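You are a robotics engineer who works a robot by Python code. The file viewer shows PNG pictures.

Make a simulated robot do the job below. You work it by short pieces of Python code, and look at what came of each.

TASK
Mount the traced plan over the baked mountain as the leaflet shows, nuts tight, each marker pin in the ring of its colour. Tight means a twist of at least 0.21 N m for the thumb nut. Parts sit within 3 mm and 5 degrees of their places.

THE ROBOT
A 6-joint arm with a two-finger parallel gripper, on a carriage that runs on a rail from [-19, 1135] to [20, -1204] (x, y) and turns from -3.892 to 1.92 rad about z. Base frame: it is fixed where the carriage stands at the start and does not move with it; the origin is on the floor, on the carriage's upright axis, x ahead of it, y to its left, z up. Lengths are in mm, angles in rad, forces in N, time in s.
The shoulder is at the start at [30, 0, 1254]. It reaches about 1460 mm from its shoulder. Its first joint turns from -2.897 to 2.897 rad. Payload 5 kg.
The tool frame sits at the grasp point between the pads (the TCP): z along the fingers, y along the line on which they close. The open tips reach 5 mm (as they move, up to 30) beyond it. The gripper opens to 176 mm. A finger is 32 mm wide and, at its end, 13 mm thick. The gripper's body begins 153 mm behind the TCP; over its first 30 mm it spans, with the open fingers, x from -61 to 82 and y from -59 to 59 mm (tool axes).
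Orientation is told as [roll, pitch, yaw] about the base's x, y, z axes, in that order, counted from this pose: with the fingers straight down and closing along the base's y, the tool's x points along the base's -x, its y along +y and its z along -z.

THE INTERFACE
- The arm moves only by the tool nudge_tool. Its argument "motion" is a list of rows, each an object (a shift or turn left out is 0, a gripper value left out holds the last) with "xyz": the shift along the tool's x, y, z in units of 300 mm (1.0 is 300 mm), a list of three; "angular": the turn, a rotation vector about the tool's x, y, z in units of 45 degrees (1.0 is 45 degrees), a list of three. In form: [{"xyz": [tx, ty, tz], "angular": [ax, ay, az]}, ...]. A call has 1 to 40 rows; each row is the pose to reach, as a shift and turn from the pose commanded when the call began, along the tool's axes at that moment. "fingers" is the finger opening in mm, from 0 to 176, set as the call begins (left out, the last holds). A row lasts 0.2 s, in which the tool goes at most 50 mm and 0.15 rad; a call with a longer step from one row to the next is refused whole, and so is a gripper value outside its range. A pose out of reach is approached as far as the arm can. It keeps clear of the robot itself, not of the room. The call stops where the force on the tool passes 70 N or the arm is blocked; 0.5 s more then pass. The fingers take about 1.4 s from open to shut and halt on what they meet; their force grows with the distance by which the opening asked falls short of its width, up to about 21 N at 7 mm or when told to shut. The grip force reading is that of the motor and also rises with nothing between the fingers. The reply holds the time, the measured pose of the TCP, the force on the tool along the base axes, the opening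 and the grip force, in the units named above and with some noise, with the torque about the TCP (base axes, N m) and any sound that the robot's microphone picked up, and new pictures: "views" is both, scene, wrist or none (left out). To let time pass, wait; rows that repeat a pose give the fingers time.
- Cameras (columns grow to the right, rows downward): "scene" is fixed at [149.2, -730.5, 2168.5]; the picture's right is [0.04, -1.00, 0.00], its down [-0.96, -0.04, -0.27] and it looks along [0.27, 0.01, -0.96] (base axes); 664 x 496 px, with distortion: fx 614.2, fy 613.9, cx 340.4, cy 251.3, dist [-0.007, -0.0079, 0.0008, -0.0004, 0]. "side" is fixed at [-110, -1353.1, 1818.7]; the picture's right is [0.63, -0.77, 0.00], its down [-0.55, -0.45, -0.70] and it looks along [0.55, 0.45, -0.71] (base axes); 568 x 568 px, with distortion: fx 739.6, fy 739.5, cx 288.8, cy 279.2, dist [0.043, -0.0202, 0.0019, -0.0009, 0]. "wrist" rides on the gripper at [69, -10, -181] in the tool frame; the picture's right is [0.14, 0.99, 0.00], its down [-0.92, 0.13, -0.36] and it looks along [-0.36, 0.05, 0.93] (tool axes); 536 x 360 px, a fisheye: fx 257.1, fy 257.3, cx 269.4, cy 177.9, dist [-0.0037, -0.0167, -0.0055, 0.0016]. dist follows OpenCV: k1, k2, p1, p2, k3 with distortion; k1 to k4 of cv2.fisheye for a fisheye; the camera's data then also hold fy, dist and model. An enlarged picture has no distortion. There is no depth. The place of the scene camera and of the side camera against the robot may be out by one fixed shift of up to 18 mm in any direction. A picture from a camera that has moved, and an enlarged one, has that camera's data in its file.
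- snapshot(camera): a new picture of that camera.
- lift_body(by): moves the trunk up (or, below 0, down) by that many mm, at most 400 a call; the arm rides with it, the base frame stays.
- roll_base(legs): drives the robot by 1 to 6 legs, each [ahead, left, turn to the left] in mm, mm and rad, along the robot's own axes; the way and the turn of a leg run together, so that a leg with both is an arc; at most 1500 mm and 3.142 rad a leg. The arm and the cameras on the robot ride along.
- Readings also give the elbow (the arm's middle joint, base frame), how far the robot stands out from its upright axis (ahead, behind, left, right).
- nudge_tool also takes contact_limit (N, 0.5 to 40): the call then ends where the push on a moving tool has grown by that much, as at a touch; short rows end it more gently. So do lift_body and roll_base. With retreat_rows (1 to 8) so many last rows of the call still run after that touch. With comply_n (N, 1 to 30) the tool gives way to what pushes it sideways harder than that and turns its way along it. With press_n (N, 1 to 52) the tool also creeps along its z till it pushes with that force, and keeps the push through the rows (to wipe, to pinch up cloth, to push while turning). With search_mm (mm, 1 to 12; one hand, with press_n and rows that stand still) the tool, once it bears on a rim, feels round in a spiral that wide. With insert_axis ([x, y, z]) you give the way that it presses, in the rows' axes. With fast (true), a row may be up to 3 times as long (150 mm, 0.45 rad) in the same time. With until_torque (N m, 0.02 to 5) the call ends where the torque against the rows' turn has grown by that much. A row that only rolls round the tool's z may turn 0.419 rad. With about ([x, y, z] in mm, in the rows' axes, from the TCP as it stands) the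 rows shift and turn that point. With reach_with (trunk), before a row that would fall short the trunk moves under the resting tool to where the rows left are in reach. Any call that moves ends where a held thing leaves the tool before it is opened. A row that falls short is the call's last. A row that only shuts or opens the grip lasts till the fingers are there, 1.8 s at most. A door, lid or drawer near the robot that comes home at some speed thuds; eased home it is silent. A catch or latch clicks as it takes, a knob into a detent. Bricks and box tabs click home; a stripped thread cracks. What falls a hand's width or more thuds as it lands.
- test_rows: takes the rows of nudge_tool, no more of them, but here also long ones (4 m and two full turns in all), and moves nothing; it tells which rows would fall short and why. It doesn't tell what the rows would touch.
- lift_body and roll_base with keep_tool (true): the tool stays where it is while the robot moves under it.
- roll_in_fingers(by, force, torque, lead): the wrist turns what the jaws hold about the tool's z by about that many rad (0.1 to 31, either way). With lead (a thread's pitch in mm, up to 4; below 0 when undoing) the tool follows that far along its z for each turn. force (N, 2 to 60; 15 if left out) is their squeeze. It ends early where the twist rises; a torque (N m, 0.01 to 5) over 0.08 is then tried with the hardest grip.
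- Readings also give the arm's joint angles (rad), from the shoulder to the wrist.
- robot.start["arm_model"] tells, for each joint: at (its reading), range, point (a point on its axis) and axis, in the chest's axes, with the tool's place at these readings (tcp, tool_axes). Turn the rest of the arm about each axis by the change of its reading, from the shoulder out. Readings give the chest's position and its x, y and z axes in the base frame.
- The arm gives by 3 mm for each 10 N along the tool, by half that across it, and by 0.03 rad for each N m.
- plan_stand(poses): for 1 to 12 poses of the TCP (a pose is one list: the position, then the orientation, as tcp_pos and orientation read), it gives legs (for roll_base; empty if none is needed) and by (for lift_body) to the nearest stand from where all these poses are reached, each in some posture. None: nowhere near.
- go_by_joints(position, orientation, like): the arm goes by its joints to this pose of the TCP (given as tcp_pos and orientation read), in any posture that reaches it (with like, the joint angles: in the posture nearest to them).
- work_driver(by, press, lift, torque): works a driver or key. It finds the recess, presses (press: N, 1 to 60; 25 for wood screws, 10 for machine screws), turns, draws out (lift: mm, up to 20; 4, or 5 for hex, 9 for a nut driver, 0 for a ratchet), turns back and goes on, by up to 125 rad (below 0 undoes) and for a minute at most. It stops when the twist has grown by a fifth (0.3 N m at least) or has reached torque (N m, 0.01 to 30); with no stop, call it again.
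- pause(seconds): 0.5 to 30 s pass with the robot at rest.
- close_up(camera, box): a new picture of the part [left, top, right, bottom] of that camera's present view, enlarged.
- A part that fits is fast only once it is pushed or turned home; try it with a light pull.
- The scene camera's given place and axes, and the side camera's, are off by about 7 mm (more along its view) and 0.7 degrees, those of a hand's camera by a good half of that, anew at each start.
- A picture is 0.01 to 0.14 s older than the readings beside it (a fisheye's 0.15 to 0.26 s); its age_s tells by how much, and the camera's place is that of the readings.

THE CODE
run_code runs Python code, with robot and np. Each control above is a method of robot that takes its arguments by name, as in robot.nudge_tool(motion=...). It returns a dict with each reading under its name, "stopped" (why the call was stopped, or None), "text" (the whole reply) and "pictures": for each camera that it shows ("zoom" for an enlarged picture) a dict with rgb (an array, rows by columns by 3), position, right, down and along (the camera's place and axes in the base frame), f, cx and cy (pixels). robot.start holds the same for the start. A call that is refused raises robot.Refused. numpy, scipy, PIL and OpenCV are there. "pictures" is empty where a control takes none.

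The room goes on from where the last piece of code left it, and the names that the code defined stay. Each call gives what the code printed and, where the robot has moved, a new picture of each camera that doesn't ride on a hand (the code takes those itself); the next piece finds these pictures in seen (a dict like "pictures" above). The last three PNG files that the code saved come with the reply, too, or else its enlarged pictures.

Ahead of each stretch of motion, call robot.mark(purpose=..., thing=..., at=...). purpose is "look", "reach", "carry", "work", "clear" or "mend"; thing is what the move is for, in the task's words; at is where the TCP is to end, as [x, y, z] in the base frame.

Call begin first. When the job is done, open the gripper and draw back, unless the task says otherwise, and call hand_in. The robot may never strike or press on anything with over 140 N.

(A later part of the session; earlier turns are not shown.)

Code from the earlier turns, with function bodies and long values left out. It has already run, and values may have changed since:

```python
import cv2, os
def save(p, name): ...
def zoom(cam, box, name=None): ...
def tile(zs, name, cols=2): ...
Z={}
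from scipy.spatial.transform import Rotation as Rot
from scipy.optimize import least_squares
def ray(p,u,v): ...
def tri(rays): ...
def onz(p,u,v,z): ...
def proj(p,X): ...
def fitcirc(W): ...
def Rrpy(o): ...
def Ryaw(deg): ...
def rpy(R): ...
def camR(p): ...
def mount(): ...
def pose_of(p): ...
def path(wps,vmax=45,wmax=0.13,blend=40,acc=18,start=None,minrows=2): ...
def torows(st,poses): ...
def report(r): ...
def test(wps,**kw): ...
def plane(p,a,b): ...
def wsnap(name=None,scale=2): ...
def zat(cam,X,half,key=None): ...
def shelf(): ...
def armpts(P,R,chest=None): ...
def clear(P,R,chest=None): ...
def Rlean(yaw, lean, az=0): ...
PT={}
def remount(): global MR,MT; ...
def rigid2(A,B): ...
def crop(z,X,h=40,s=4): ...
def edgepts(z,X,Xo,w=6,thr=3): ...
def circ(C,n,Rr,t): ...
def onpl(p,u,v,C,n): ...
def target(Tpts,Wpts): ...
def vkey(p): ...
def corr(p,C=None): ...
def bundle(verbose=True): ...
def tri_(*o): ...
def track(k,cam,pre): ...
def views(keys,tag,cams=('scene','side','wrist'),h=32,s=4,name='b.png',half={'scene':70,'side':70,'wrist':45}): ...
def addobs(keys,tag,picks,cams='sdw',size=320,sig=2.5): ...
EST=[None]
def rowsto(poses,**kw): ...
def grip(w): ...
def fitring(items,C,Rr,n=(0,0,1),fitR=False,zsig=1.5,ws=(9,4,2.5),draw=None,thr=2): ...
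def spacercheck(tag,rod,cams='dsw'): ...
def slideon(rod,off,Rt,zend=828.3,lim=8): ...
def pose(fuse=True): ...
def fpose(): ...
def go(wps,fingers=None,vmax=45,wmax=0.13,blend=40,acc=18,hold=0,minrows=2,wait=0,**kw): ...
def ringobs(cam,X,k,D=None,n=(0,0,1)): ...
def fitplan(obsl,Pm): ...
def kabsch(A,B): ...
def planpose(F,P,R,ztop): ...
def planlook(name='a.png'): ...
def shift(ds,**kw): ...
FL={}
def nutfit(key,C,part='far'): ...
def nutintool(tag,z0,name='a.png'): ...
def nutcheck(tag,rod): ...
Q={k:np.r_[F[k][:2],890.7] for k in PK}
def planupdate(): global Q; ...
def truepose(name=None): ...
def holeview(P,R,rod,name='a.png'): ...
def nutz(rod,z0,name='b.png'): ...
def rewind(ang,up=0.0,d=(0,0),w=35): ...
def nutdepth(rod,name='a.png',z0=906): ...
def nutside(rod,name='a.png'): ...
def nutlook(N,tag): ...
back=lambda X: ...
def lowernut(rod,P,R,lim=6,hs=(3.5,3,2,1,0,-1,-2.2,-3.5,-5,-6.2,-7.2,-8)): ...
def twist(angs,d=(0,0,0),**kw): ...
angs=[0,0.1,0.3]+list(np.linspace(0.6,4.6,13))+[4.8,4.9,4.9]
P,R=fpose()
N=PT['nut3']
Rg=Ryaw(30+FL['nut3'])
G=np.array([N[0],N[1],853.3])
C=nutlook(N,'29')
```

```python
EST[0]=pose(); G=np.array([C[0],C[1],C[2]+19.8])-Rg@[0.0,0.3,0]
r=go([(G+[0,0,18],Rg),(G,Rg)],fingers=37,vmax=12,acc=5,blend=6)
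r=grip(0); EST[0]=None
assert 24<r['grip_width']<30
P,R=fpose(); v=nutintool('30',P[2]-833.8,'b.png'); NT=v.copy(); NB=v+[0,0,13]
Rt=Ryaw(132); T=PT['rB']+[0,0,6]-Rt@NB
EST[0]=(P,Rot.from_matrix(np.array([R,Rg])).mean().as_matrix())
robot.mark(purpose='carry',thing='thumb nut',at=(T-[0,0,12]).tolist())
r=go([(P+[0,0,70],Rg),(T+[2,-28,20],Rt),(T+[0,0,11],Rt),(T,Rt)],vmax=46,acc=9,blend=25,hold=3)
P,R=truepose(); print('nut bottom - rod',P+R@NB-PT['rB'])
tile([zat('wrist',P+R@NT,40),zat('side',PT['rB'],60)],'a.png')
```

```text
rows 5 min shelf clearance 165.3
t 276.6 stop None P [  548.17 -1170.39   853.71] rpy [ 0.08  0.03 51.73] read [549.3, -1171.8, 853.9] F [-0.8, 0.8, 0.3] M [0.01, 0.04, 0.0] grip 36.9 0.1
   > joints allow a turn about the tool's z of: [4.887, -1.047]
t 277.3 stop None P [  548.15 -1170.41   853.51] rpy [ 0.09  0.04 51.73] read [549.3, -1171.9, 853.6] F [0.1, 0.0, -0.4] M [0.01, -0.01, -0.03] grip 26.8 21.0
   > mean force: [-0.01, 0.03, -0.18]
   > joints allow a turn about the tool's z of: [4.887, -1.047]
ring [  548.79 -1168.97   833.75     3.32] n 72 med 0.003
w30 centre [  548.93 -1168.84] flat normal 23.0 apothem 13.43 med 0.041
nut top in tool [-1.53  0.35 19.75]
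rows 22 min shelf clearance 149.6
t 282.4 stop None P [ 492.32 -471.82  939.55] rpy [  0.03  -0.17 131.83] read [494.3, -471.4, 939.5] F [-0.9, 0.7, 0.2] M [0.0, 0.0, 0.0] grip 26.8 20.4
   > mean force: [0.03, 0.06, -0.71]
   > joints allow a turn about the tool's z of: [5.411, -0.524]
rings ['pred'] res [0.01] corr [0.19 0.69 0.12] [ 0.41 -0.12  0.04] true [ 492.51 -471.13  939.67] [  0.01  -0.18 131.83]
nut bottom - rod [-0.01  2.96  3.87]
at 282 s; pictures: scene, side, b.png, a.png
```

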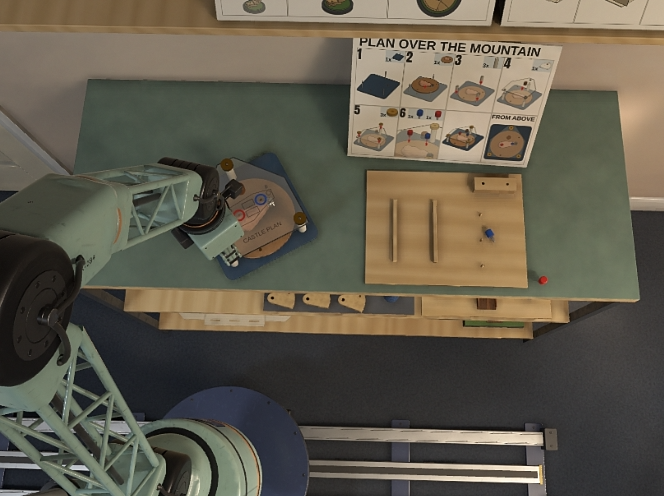

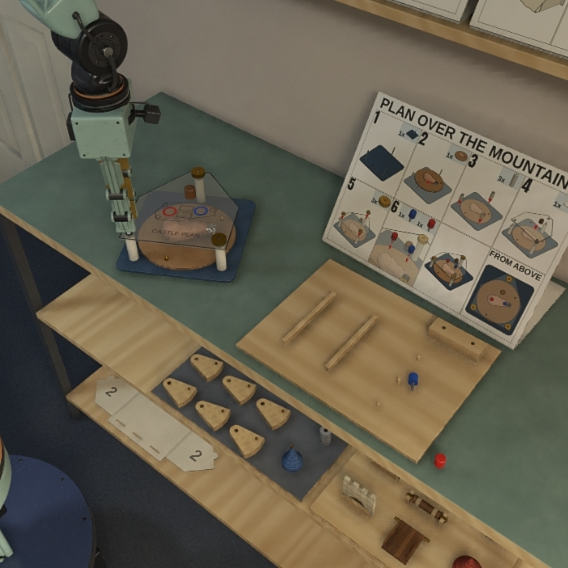

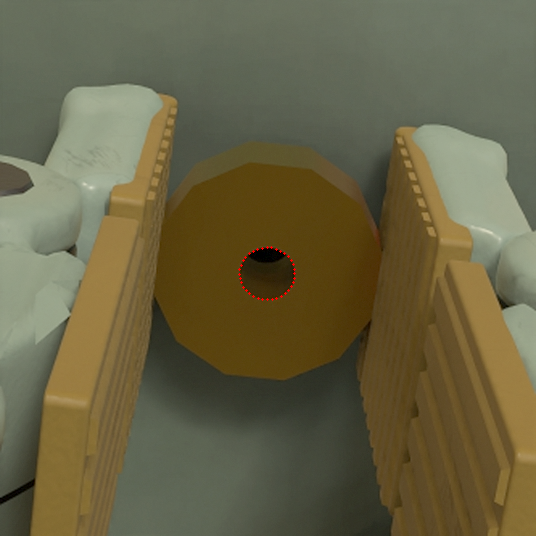

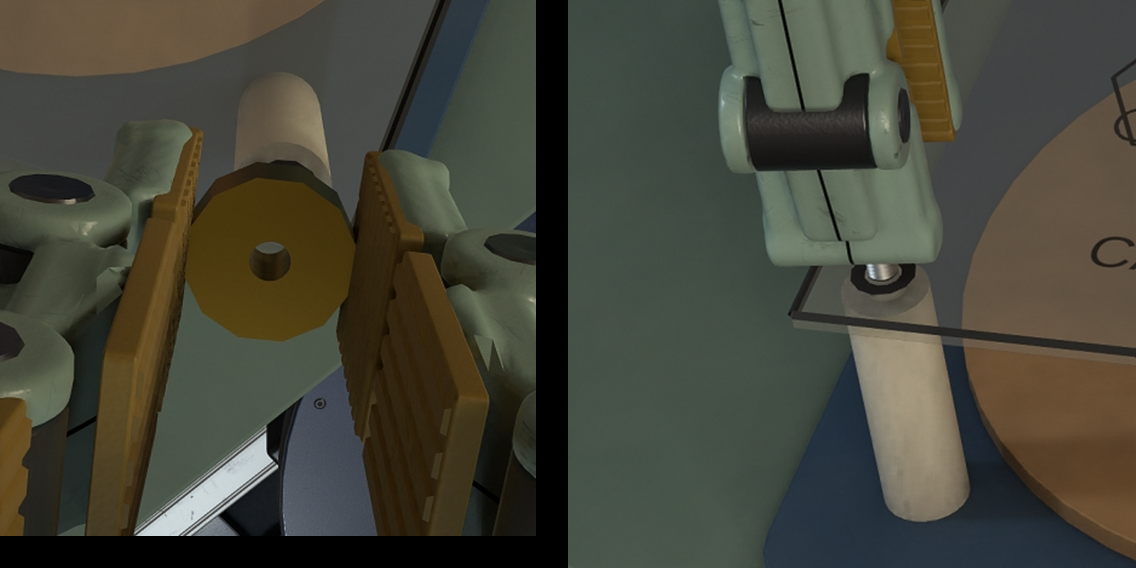

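```python
r=lowernut('rB',P+[0.2,0,0],R)
P,R=truepose(); print('nut bottom - rod',P+R@NB-PT['rB']); holeview(P,R,'rB')
```

```text
t 286.0 stop None P [ 492.69 -476.98  928.75] rpy [ -0.04   0.23 131.88] read [494.1, -475.4, 927.6] F [0.0, 4.5, 0.3] M [0.12, 0.0, -0.07] grip 25.9 20.5
   > joints allow a turn about the tool's z of: [5.411, -0.524]
rings ['pred', 'pblue'] res [0.04 0.05] corr [-0.17  2.27 -0.8 ] [ 1.11  0.3  -0.15] true [ 492.52 -474.71  927.95] [ -0.07   0.17 131.87]
nut bottom - rod [ 0.17 -0.75 -7.86]
at 286 s; pictures: scene, side, a.png
```

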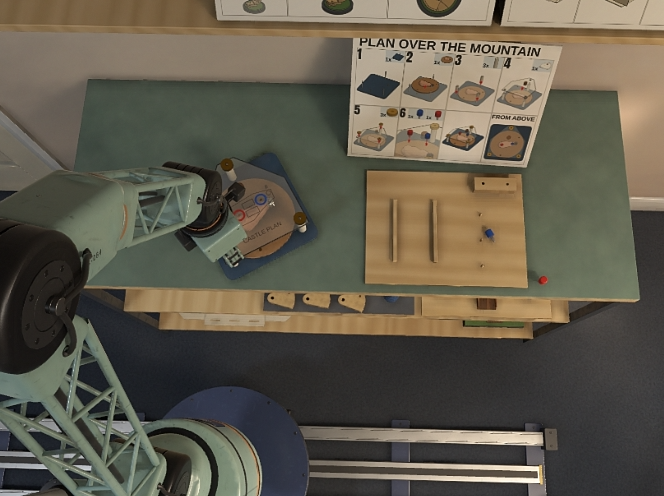

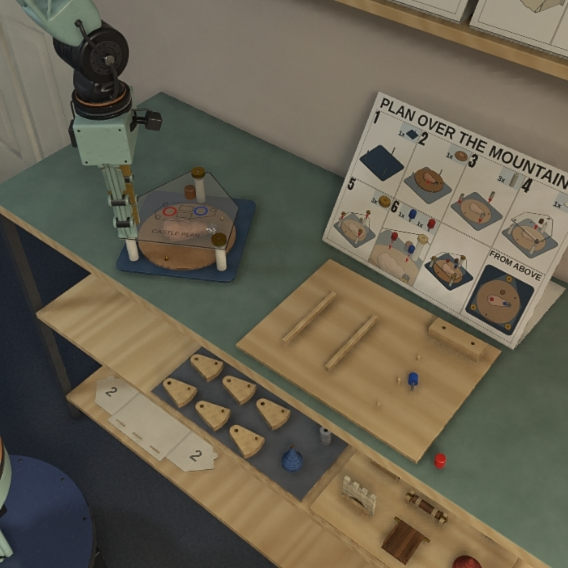

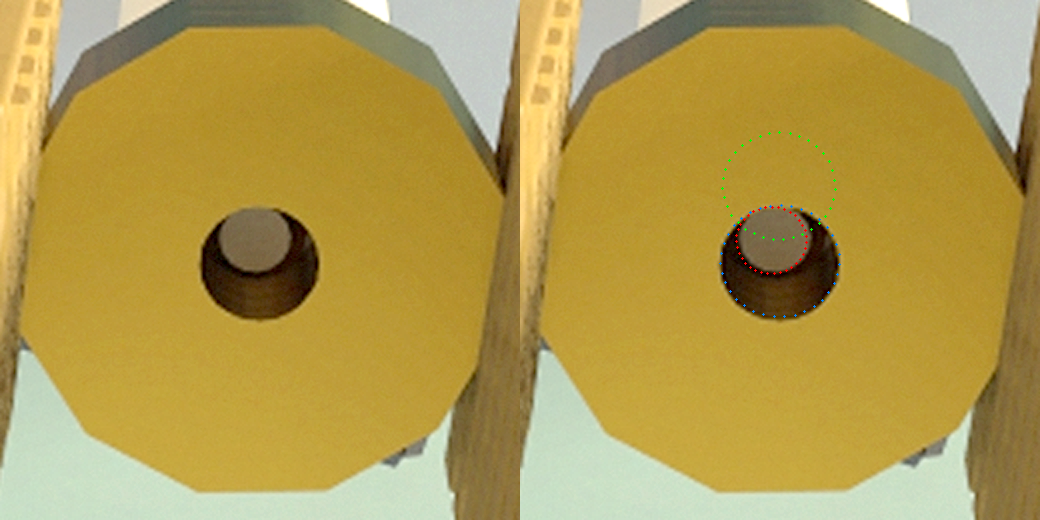

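```python
robot.mark(purpose='work',thing='thumb nut',at=[PT['rB'][0],PT['rB'][1],922])
r=twist(angs,d=(0,1.1,0),press_n=4,until_torque=0.18,about=[-1.9,0,24])
z1=nutz('rB',907,'b.png'); P,R=fpose(); v=nutintool('31',P[2]-z1[0])
```

```text
t 291.5 stop None P [ 492.59 -473.11  926.01] rpy [  -0.04    0.26 -148.65] read [493.4, -472.9, 925.6] F [-0.3, 2.4, 2.4] M [0.1, 0.06, 0.05] grip 25.9 20.7
   > joints allow a turn about the tool's z of: [0.524, -5.411]
side nut top z 906.49 lateral 0.25 r 3.3
scene nut top z 905.91 lateral 0.32 r 3.23
ring [ 491.33 -474.27  906.69    3.32] n 72 med 0.003
w31 centre [ 491.29 -474.32] flat normal 9.2 apothem 13.52 med 0.026
nut top in tool [-1.78  0.35 19.32]
at 292 s; pictures: scene, side, b.png, a.png
```

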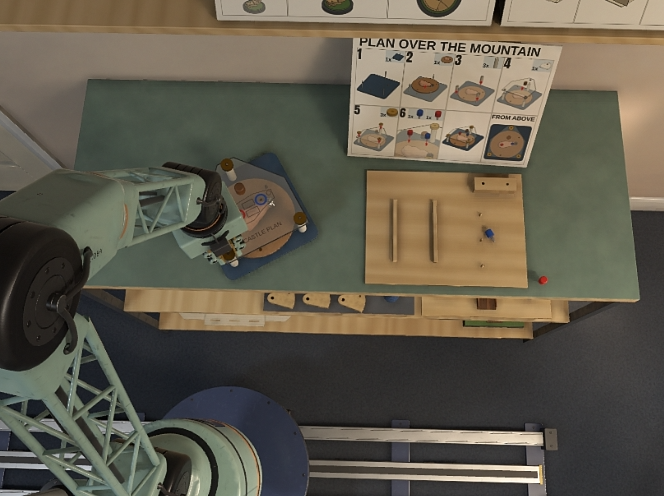

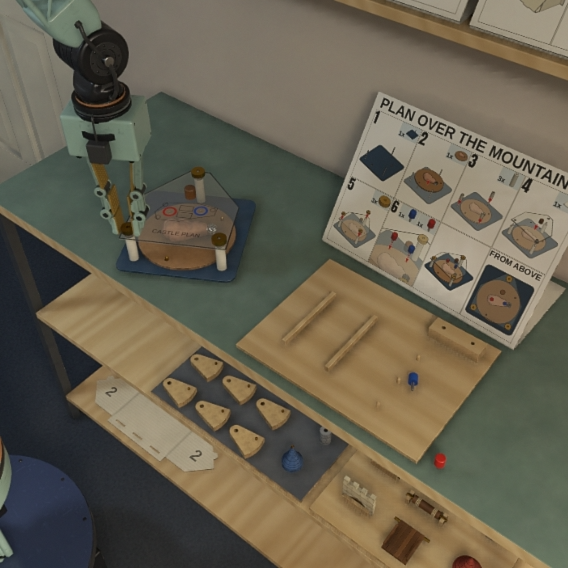

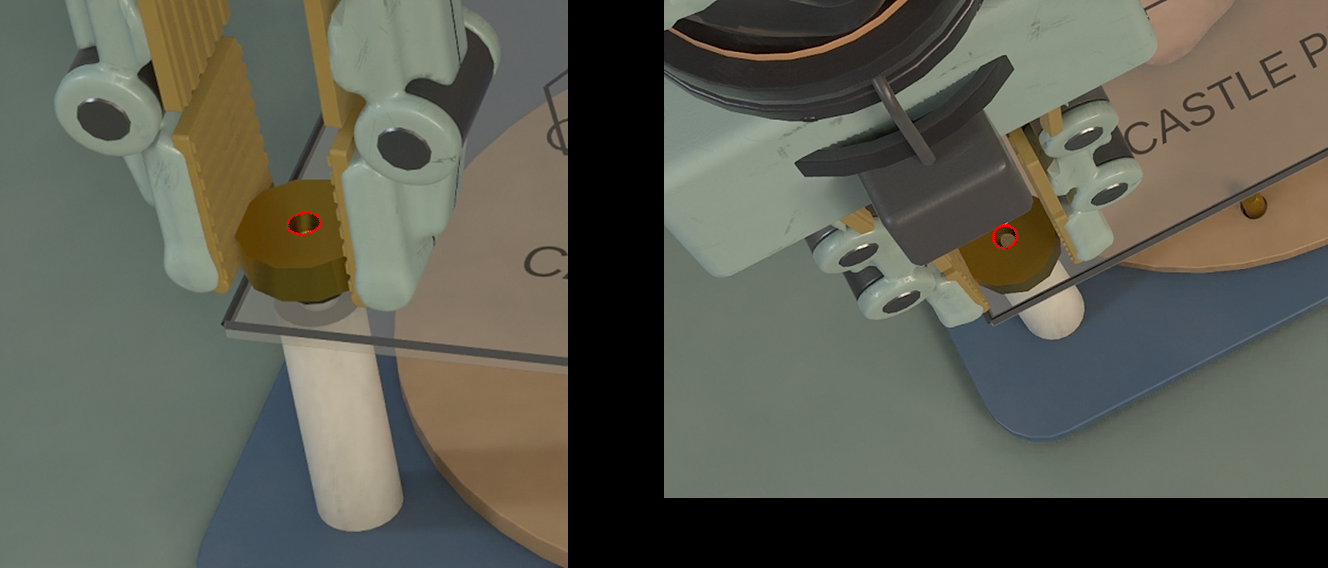

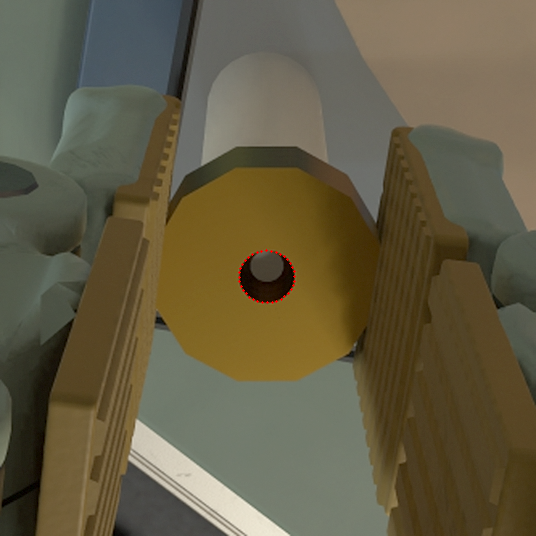

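```python
d=R@[-2.1,0,0]+[0,0.35,0]
r=rewind(2.2,up=1.6,d=d[:2])
r=report(robot.roll_in_fingers(by=26,force=15,torque=0.30,lead=1.0))
nutside('rB'); P,R=pose(); tile([zat('wrist',P+R@[0,0,20],25),zat('scene',[575,-1040,838],70,'s32_blue'),zat('side',[575,-1040,838],60,'d32_blue'),zat('side',PT['red']-[0,0,12],60,'d32_red')],'b.png')
```

```text
t 295.0 stop None P [ 492.61 -473.22  925.13] rpy [ -0.1    0.07 -22.74] read [491.7, -473.8, 926.5] F [1.1, 0.6, -0.2] M [-0.03, -0.02, -0.02] grip 35.4 0.1
   > joints allow a turn about the tool's z of: [2.793, -3.142]
t 350.4 stop the twist at the wrist rose to the torque asked for P [ 493.56 -474.82  922.17] rpy [ -0.2   -0.63 -77.77] read [492.3, -474.3, 920.8] F [-0.5, 0.7, -0.5] M [-0.03, 0.01, 0.01] grip 41.5 0.0
   > mean force: [0.0, 0.04, 0.02]
   > fingers rolled: 20.543
   > strokes: 9
   > stopped: the twist at the wrist rose to the torque asked for
at 350 s; pictures: scene, side, a.png, b.png
```

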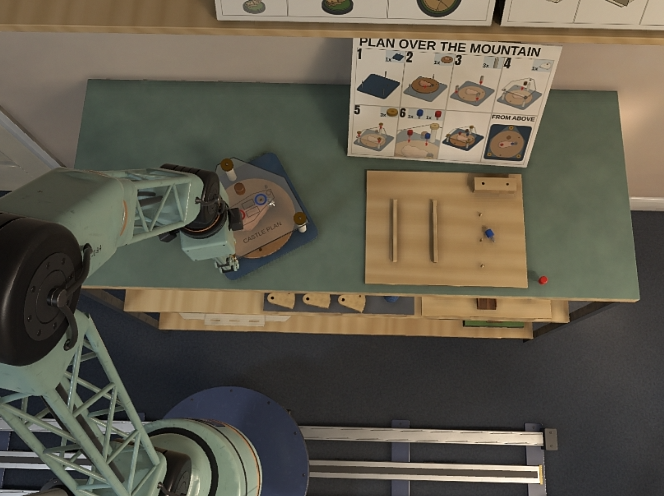

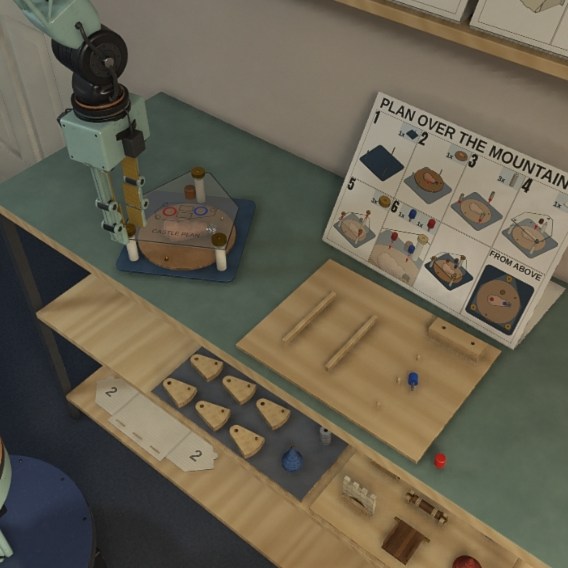

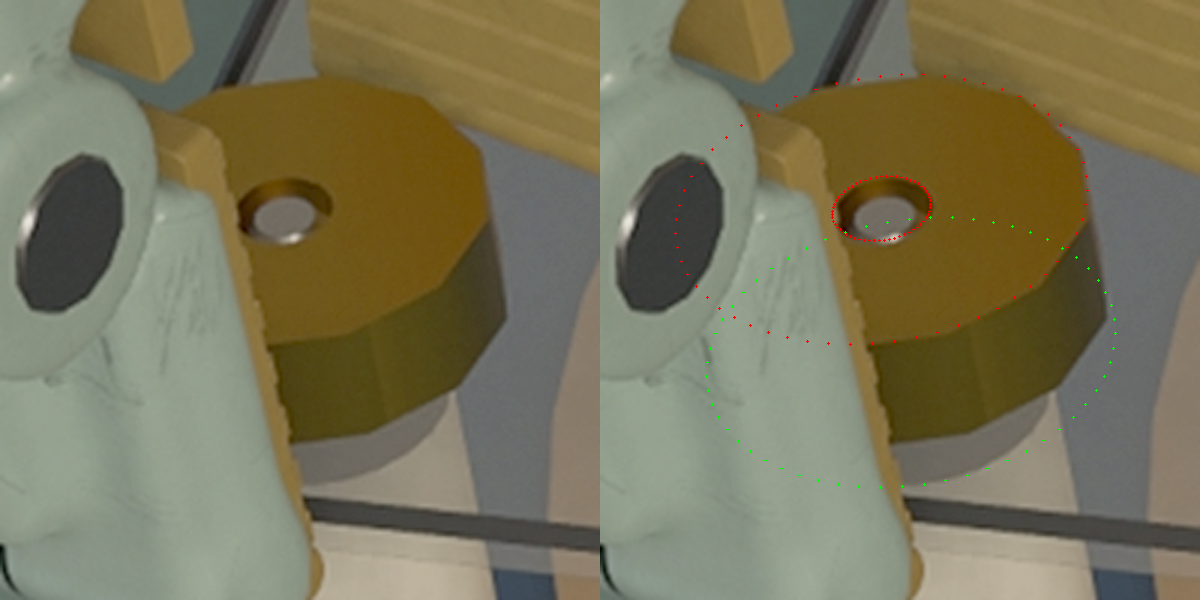

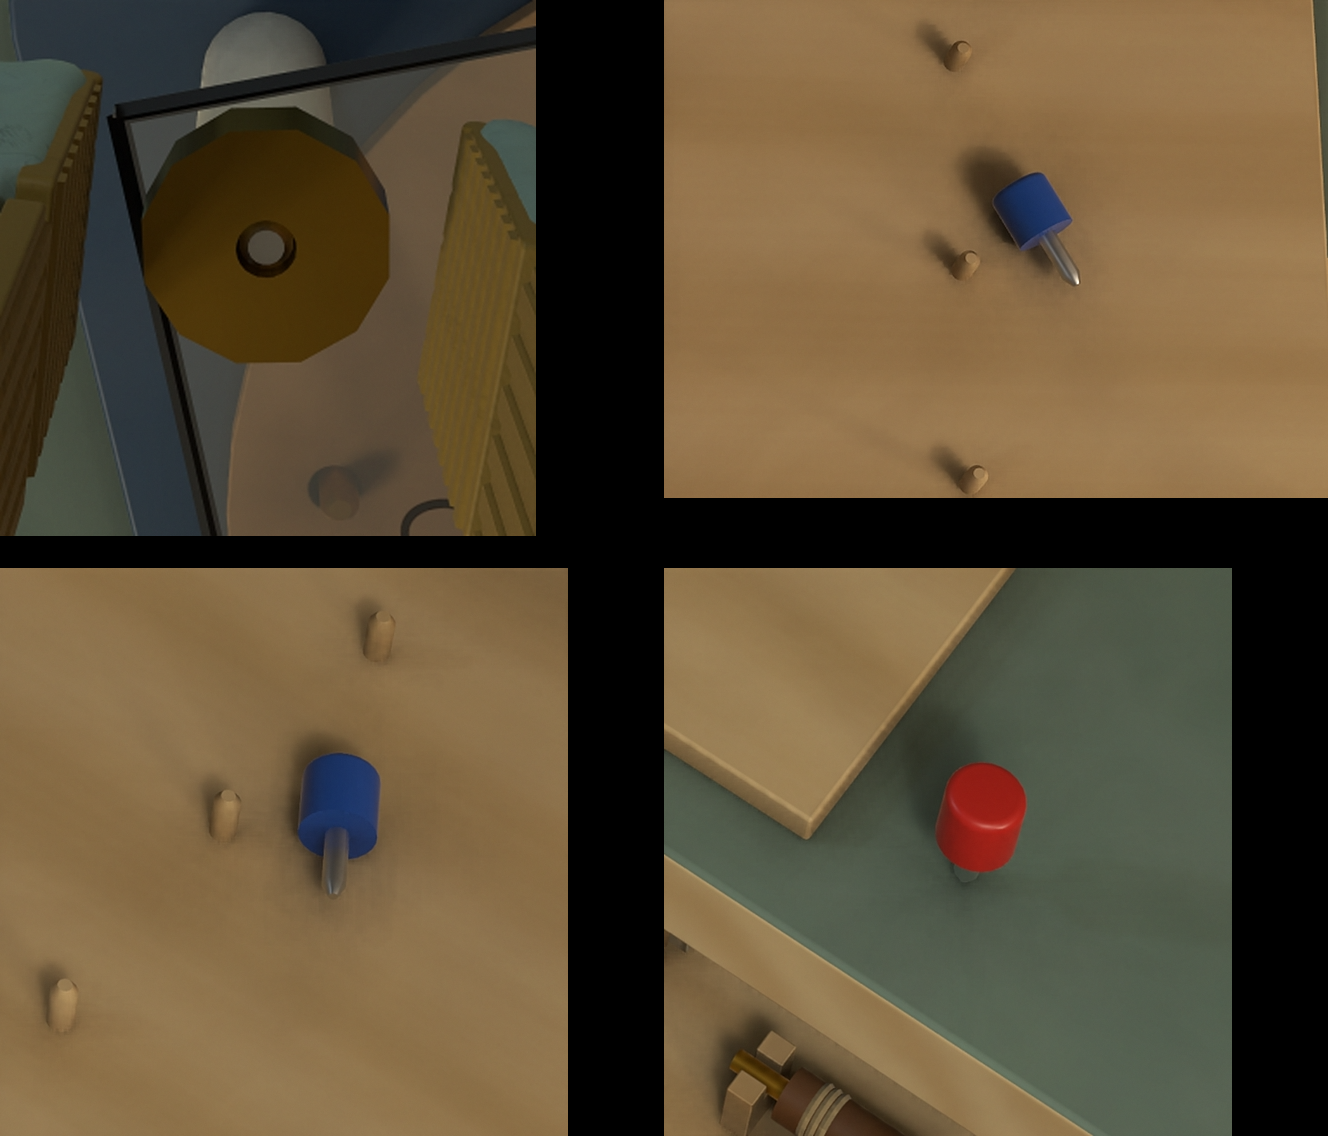

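```python
tipb,e=tri_(('s32_blue',1077-664,283.5),('d32_blue',333,895.5-568)); print('tip',tipb,e)
peg,e=tri_(('s32_blue',971-664,258),('d32_blue',228,796-568)); print('peg',peg,e)
peg0,e=tri_(('s32_blue',961-664,47),('d32_blue',382,618-568)); print('peg0',peg0,e)
def colmask(z,col):
    g=np.asarray(z['rgb']).astype(float)
    m=(g[...,2]-g[...,0]>8)&(g[...,2]>1.45*g[...,1]) if col=='blue' else (g[...,0]>2.0*g[...,1])&(g[...,0]>2.0*g[...,2])&(g[...,0]>35)
    return m
def headfit(keys,C,ax,col,Rr=8,Lh=16,free=False,name=None,fixaxis=False):
    data=[]; th=np.linspace(0,2*np.pi,48,endpoint=False); dirs=np.c_[np.cos(th),np.sin(th)]
    for k in keys:
        m=colmask(Z[k],col).astype(np.uint8); n,lab,stt,cen=cv2.connectedComponentsWithStats(m); uv=proj(corr(Z[k]),C)[0]
        j=min([i for i in range(1,n) if stt[i,4]>300],key=lambda i:np.linalg.norm(cen[i]-uv)); yy,xx=np.nonzero(lab==j)
        data.append((corr(Z[k]),(np.c_[xx,yy]@dirs.T).max(0)+0.3))
    t=np.linspace(0,2*np.pi,48,endpoint=False); ax=np.array(ax,float)/np.linalg.norm(ax)
    def model(x):
        a=ax+x[3:6]; a/=np.linalg.norm(a); b=np.cross(a,[0.3,0.5,0.8]); b/=np.linalg.norm(b); c=np.cross(a,b); o=np.cos(t)[:,None]*b+np.sin(t)[:,None]*c
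        return a,np.r_[x[:3]+a*x[7]/2+x[6]*o,x[:3]-a*(x[7]/2-1)+x[6]*o,x[:3]-a*x[7]/2+(x[6]-1)*o]
    def fr(x):
        a,X=model(x); return np.concatenate([(proj(c,X)@dirs.T).max(0)-h for c,h in data]+[[x[3:6]@ax*100],x[3:6]*(1000 if fixaxis else 1),(x[6:]-[Rr,Lh])*(0.1 if free else 50)])
    s=least_squares(fr,np.r_[C,0,0,0,Rr,Lh],loss='soft_l1',f_scale=0.7); a,X=model(s.x)
    print('head centre',s.x[:3],'axis',np.round(a,3).tolist(),'R,L',s.x[6:],'med px',round(float(np.median(abs(s.fun))),2))
    if name:
        L=[]
        for k in keys:
            im=np.ascontiguousarray(Z[k]['rgb']).astype(np.uint8).copy()
            for q in proj(corr(Z[k]),np.r_[X[::2],[s.x[:3]+a*24]]): cv2.circle(im,tuple(np.round(q).astype(int).tolist()),1,(0,255,0),-1)
            L.append(im)
        tile(L,name,len(L))
    return s.x[:3],a
HB,AB=headfit(['s32_blue','d32_blue'],tipb+[19,14,0],[-0.8,-0.6,0],'blue',free=True,name='a.png')
u=(tipb-HB); print(np.linalg.norm(u),u/np.linalg.norm(u),np.degrees(np.arctan2(u[1],u[0])))
u[2]=0; u/=np.linalg.norm(u); w=np.cross([0,0,1],u); print('peg in pin frame',[(p-HB)@np.array([u,w,[0,0,1]]).T for p in (peg,peg0)])
zat('scene',PT['red']-[0,0,12],70,'s32_red')
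HR,AR=headfit(['s32_red','d32_red'],PT['red']-[0,0,8],[0,0,-1],'red',free=True,name='b.png')
planupdate(); print(Q)
```

```text
tip [  561.68 -1053.59   837.06] [0.06 0.06]
peg [  566.62 -1024.4    840.47] [0.02 0.02]
peg0 [  627.15 -1023.     839.25] [0.08 0.08]
head centre [  582.64 -1041.83   835.99] axis [-0.855, -0.513, -0.078] R,L [ 7.4  15.69] med px 1.13
24.06599996711768 [-0.87 -0.49  0.04] -150.7084504472863
peg in pin frame [array([  5.45, -23.04,   4.48]), array([-48.03,   5.35,   3.27])]
head centre [  477.2  -1154.99   843.89] axis [0.008, -0.003, -1.0] R,L [ 7.83 16.03] med px 0.18
[('pred', 'side'), ('pblue', 'side'), ('pblue', 'scene')]
plan moved [-0.01 -0.03  0.  ] -0.096 res [0.03 0.09 0.09]
{'pA': array([ 696.19, -450.73,  890.7 ]), 'pB': array([ 491.26, -473.17,  890.7 ]), 'pC': array([ 577.8 , -619.53,  890.7 ]), 'pred': array([ 582.17, -485.61,  890.7 ]), 'pblue': array([ 621.11, -529.91,  890.7 ])}
at 350 s; pictures: a.png, b.png
```

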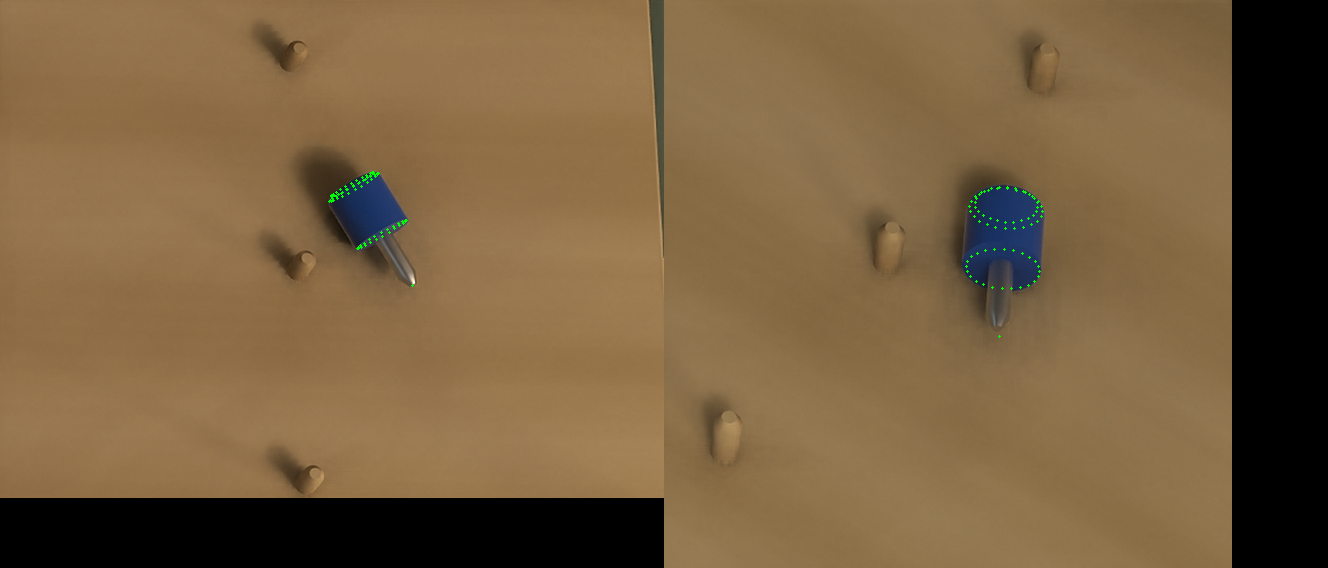

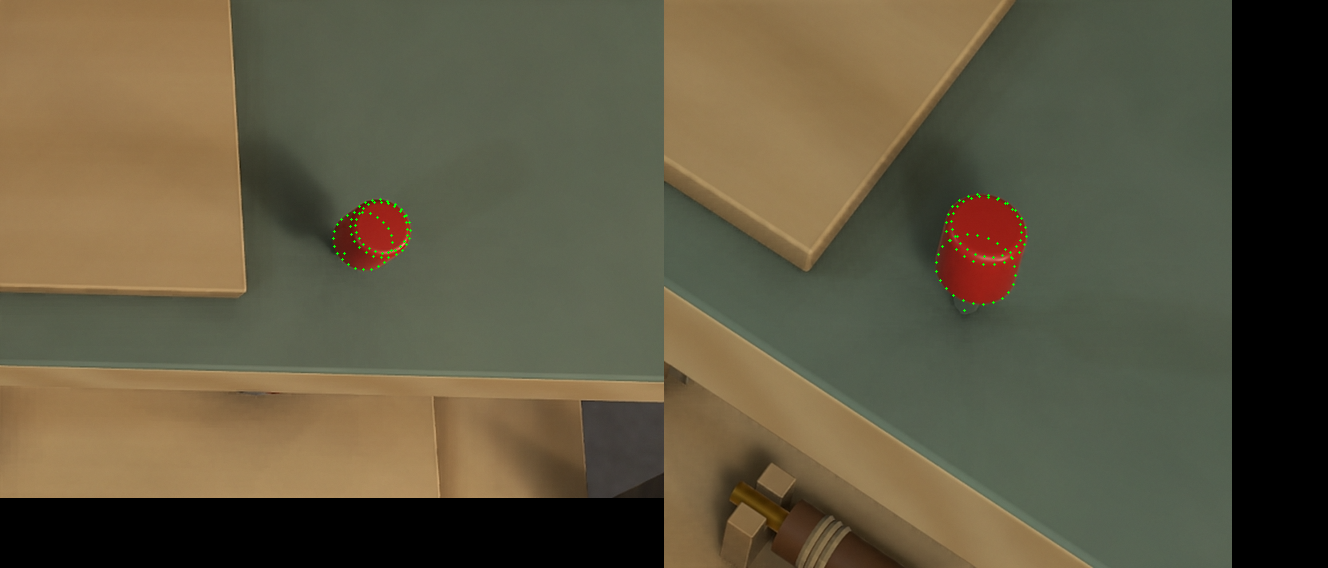

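```python
P,R=fpose(); EST[0]=(P,Rot.from_matrix(np.array([R,Ryaw(-77.8)])).mean().as_matrix())
robot.mark(purpose='clear',thing='thumb nut',at=[P[0],P[1],952])
r=go([([P[0],P[1],952],Ryaw(-78))],vmax=24,acc=12)
Rg=Ryaw(-125); G=np.array([HR[0],HR[1],868.5])
robot.mark(purpose='reach',thing='red marker pin',at=G.tolist())
r=go([([490,-600,958],Ryaw(-87)),(G+[0,25,56],Rg),(G+[0,0,32],Rg)],fingers=34,vmax=46,wmax=0.148,acc=12,blend=25,hold=3)
zat('wrist',HR,40,'w33'); zat('side',HR+[0,0,10],60,'d33')
P,R=pose()
def headtool(key,C,ax,col,name=None,zfix=None):
    h,a=headfit([key],C,ax,col,Rr=7.9,fixaxis=True,name=name); o=corr(Z[key])['position']
    if zfix is not None: h=o+(h-o)*(zfix-o[2])/(h[2]-o[2])
    P,R=pose(); print('in tool',R.T@(h-P)); return h
h=headtool('w33',HR,[0,0,-1],'red','a.png',zfix=844.3+P[2]-fpose()[0][2]); save(Z['d33'],'b.png'); nutside('rB','c.png');
```

```text
rows 3 min shelf clearance 191.9
t 351.5 stop None P [ 493.19 -475.73  951.61] rpy [ -0.14  -0.81 -77.76] read [492.4, -474.4, 951.1] F [0.7, 0.6, -0.5] M [-0.03, 0.08, -0.02] grip 41.2 0.2
   > joints allow a turn about the tool's z of: [1.745, -4.189]
rows 19 min shelf clearance 189.6
t 355.9 stop None P [  476.18 -1155.08   904.53] rpy [   0.12   -0.31 -124.95] read [476.1, -1154.8, 904.9] F [-0.5, -0.5, 0.0] M [-0.02, -0.03, -0.01] grip 33.0 0.0
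   > mean force: [0.29, -0.16, -0.17]
   > joints allow a turn about the tool's z of: [1.745, -4.014]
head centre [  477.41 -1156.85   840.65] axis [0.0, -0.0, -1.0] R,L [ 7.9 16. ] med px 0.25
in tool [ 0.6   1.71 60.42]
at 356 s; pictures: scene, side, a.png, b.png, c.png
```

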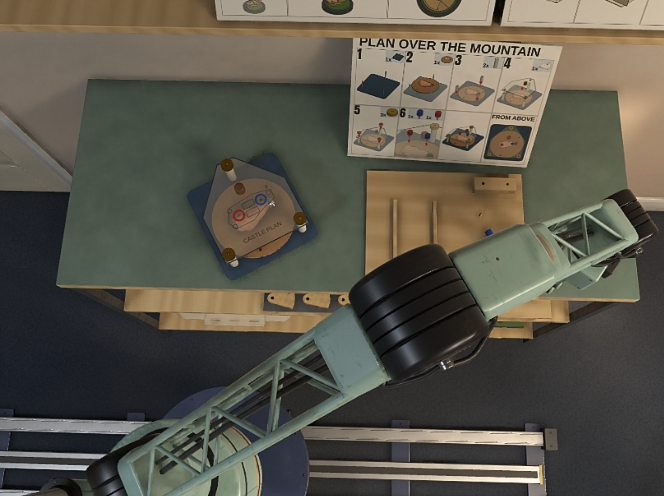

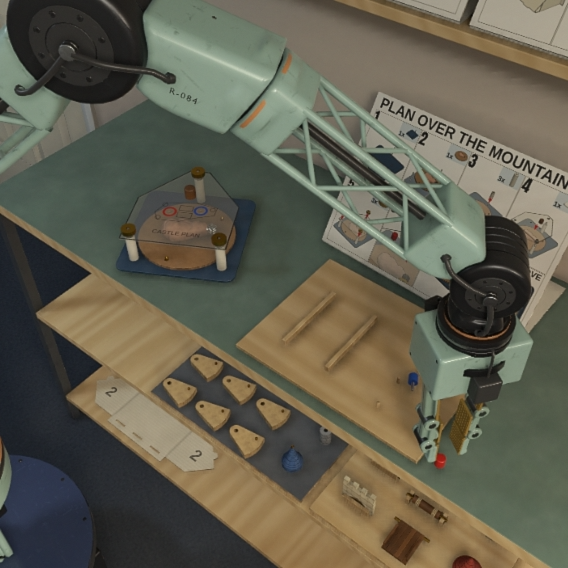

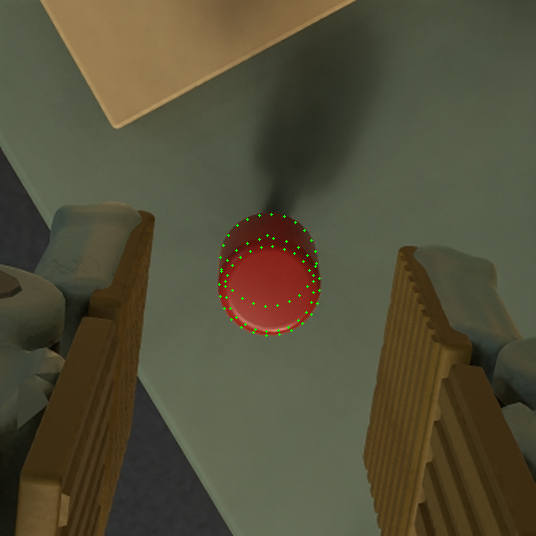

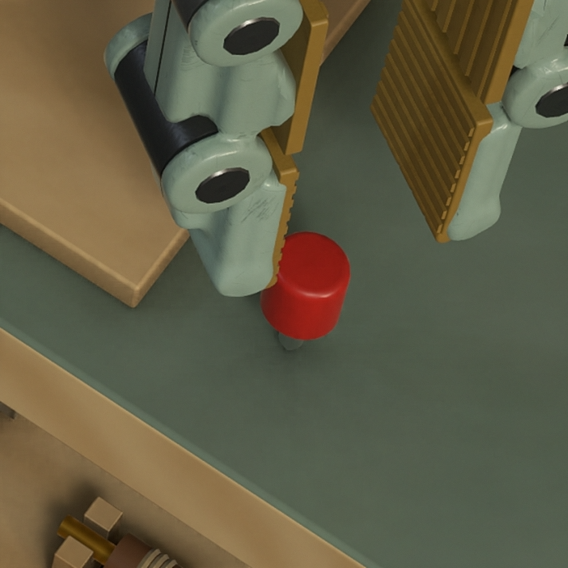

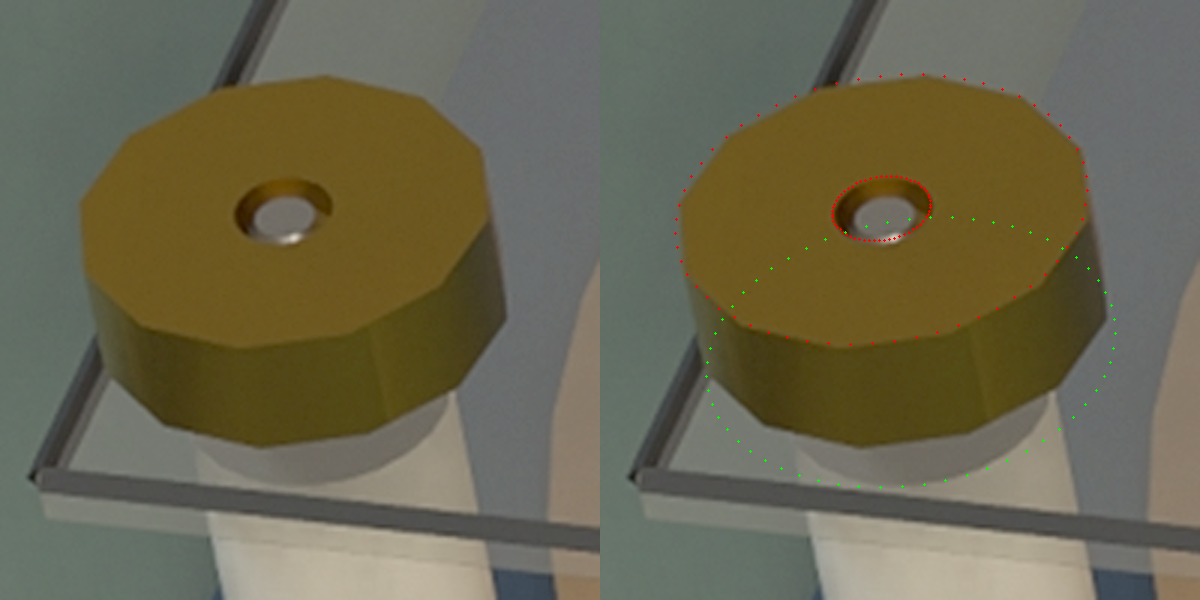

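```python
P,R=pose(); EST[0]=(P,R); G=h-R@[0.3,0.35,24]
r=go([(G+[0,0,20],R),(G,R)],fingers=27,vmax=12,acc=5,blend=6,hold=2)
zat('wrist',HR,30,'w34'); zat('side',HR+[0,0,10],60,'d34'); P,R=pose()
h=headtool('w34',HR,[0,0,-1],'red','a.png',zfix=844.3+P[2]-fpose()[0][2]); save(Z['d34'],'b.png')
```

```text
rows 6 min shelf clearance 223.0
t 357.6 stop None P [  477.85 -1157.51   869.72] rpy [   0.23   -0.28 -124.75] read [476.6, -1157.6, 870.5] F [-0.6, -0.1, -0.2] M [0.0, -0.01, -0.01] grip 26.6 0.1
   > mean force: [0.06, -0.28, 0.26]
   > joints allow a turn about the tool's z of: [1.745, -4.014]
head centre [  477.66 -1156.61   842.52] axis [0.0, -0.0, -1.0] R,L [ 7.9 16. ] med px 0.23
in tool [ 1.22 -0.85 25.8 ]
at 358 s; pictures: scene, side, a.png, b.png
```

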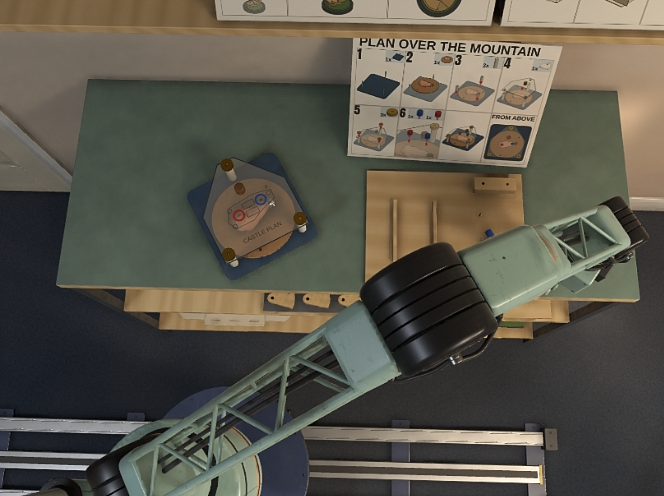

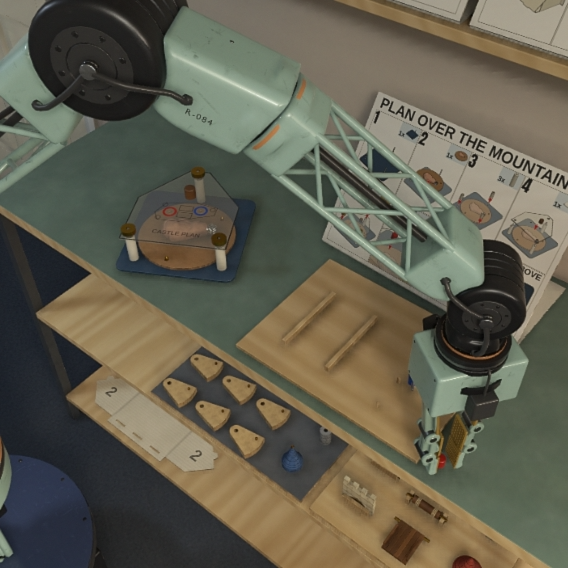

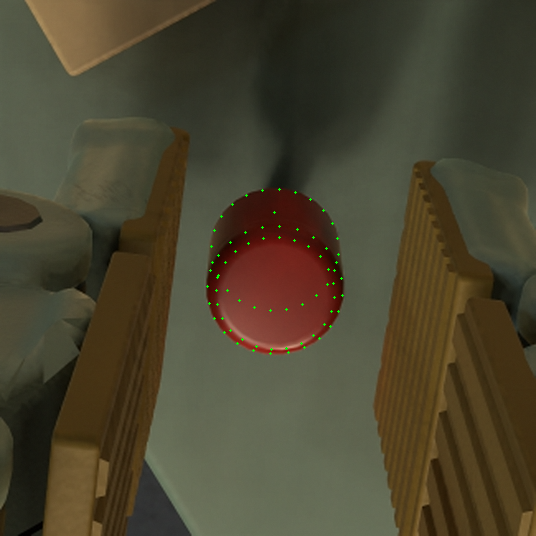

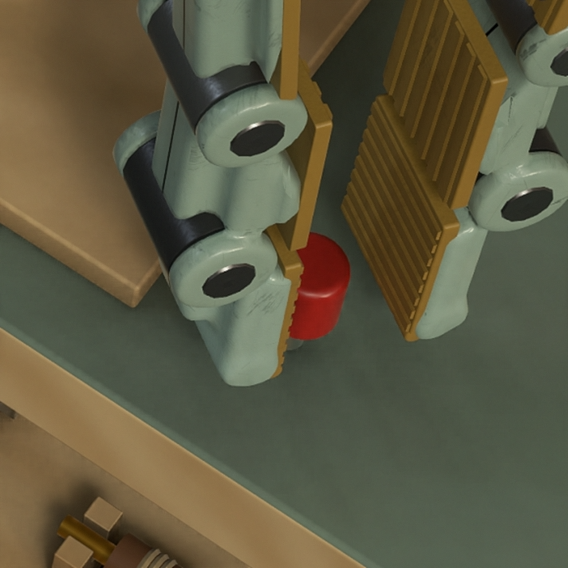

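```python
row={'xyz':[0,-0.9/300,1.5/300],'angular':[0,0,0]}
r=report(robot.nudge_tool(motion=[row]*3,fingers=0)); EST[0]=None
zat('wrist',HR,30,'w35'); zat('side',HR+[0,0,10],60,'d35'); P,R=pose()
h=headtool('w35',HR,[0,0,-1],'red','a.png',zfix=844.3+P[2]-fpose()[0][2]); save(Z['d35'],'b.png')
headfit(['w35'],HR,[0,0,-1],'red',Rr=7.9); HT_=R.T@(h-P)
```

```text
t 358.4 stop None P [  475.71 -1156.89   868.27] rpy [   0.23   -0.32 -124.8 ] read [476.7, -1156.1, 867.9] F [-0.9, 0.2, -0.1] M [-0.02, 0.01, 0.03] grip 15.2 20.4
   > mean force: [0.13, 0.12, -0.05]
   > joints allow a turn about the tool's z of: [1.745, -4.014]
head centre [  475.93 -1157.63   841.46] axis [0.0, 0.0, -1.0] R,L [ 7.89 16.  ] med px 0.53
in tool [ 0.7   0.34 23.78]
head centre [  476.24 -1156.79   844.56] axis [-0.251, -0.551, -0.796] R,L [ 7.87 16.  ] med px 1.41
at 358 s; pictures: scene, side, a.png, b.png
```

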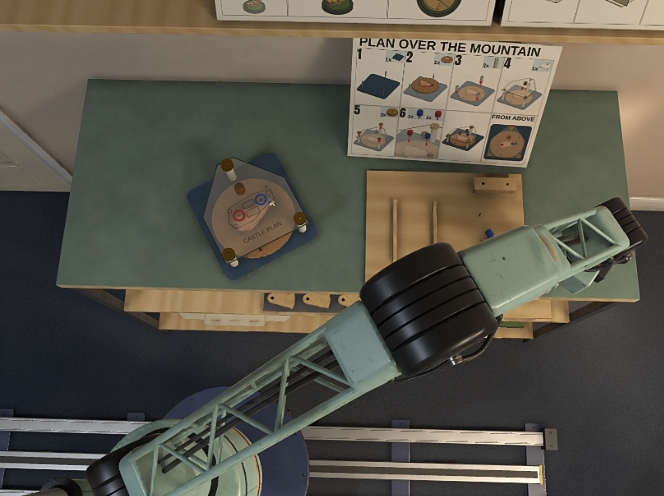

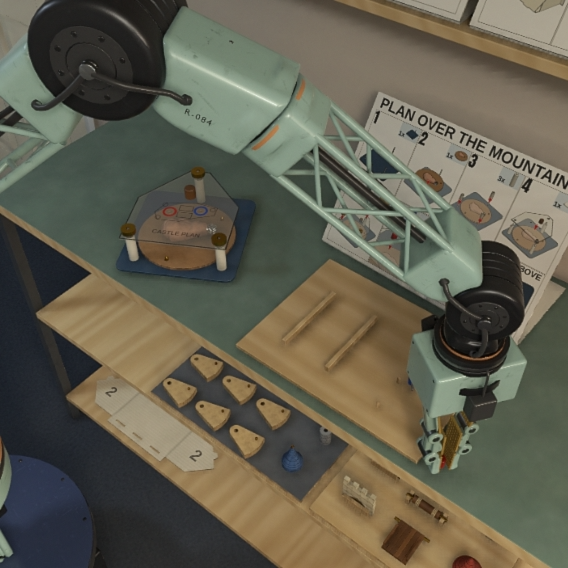

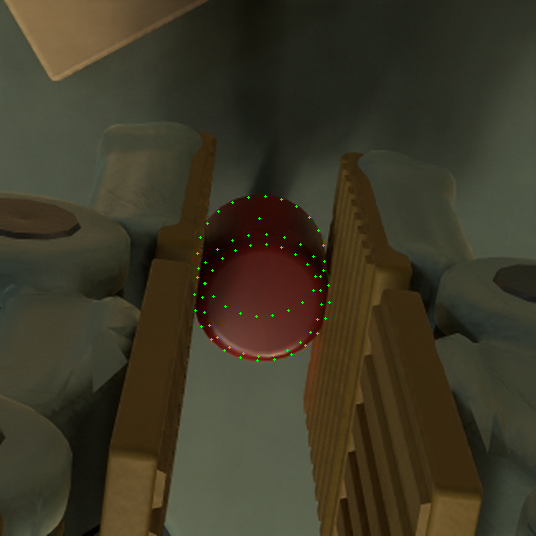

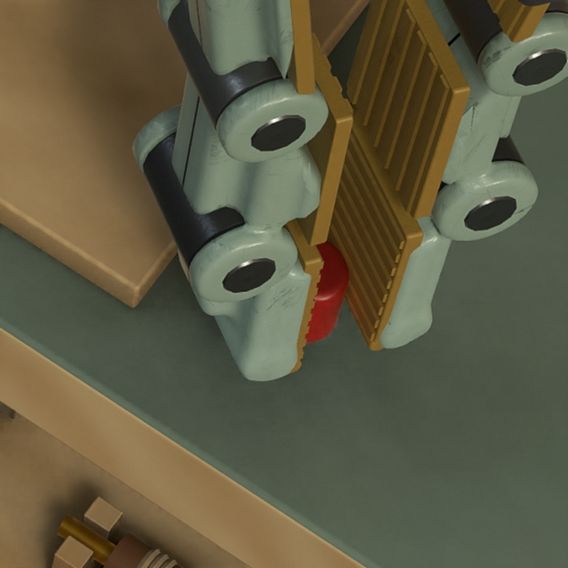

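```python
TIP=HT_+[0,0,24]; P,R=fpose(); Rt=Ryaw(-129); T=Q['pred']+[0,0,7]-Rt@TIP
robot.mark(purpose='carry',thing='red marker pin',at=(T-[0,0,23]).tolist())
r=go([(P+[0,0,62],R),([550,-690,972],Rt),(T+[-3,-20,24],Rt),(T+[0,0,12],Rt),(T,Rt)],vmax=46,acc=9,blend=22,hold=3)
planupdate(); P,R=truepose(); print('tip - hole',P+R@TIP-Q['pred'])
def pinview(P,R,hole,name='a.png',cams=('wrist','side','scene')):
    Pc,Rc=pose(); back=lambda X:(np.array(X)-P)@R@Rc.T+Pc; L=[]; t=np.linspace(0,2*np.pi,24)
    for cam in cams:
        f=back if cam=='wrist' else (lambda X:np.array(X))
        z=crop(zat(cam,f(P+R@TIP),{'wrist':28,'side':60,'scene':70}[cam]),f(P+R@TIP),180 if cam=='wrist' else 90,1.5 if cam=='wrist' else 3); Z['pv'+cam]=z
        im=np.ascontiguousarray(z['rgb']).copy()
        for X,col in ((circ(Q[hole],[0,0,1],13.46,t),(255,255,0)),([Q[hole]],(255,255,0)),([P+R@TIP],(0,255,0))):
            for q in proj(corr(z),f(X)): cv2.circle(im,tuple(np.round(q).astype(int).tolist()),2,col,-1)
        L.append(im)
    tile(L,name,3)
pinview(P,R,'pred')
```

```text
rows 22 min shelf clearance 105.0
t 363.4 stop None P [ 582.68 -487.19  944.9 ] rpy [   0.07   -0.04 -129.19] read [584.4, -487.1, 944.3] F [-0.9, -0.2, 0.1] M [0.02, 0.01, 0.02] grip 15.2 20.8
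   > mean force: [0.1, -0.01, -0.26]
   > joints allow a turn about the tool's z of: [0.873, -5.061]
[('pred', 'side'), ('pblue', 'side'), ('pblue', 'scene')]
plan moved [-0.    0.01  0.  ] -0.008 res [0.03 0.09 0.09]
rings [] res [] corr [0. 0. 0.] [0. 0. 0.] true [ 582.68 -487.19  944.9 ] [   0.07   -0.04 -129.19]
tip - hole [ 1.23 -1.32  6.42]
at 363 s; pictures: scene, side, a.png
```

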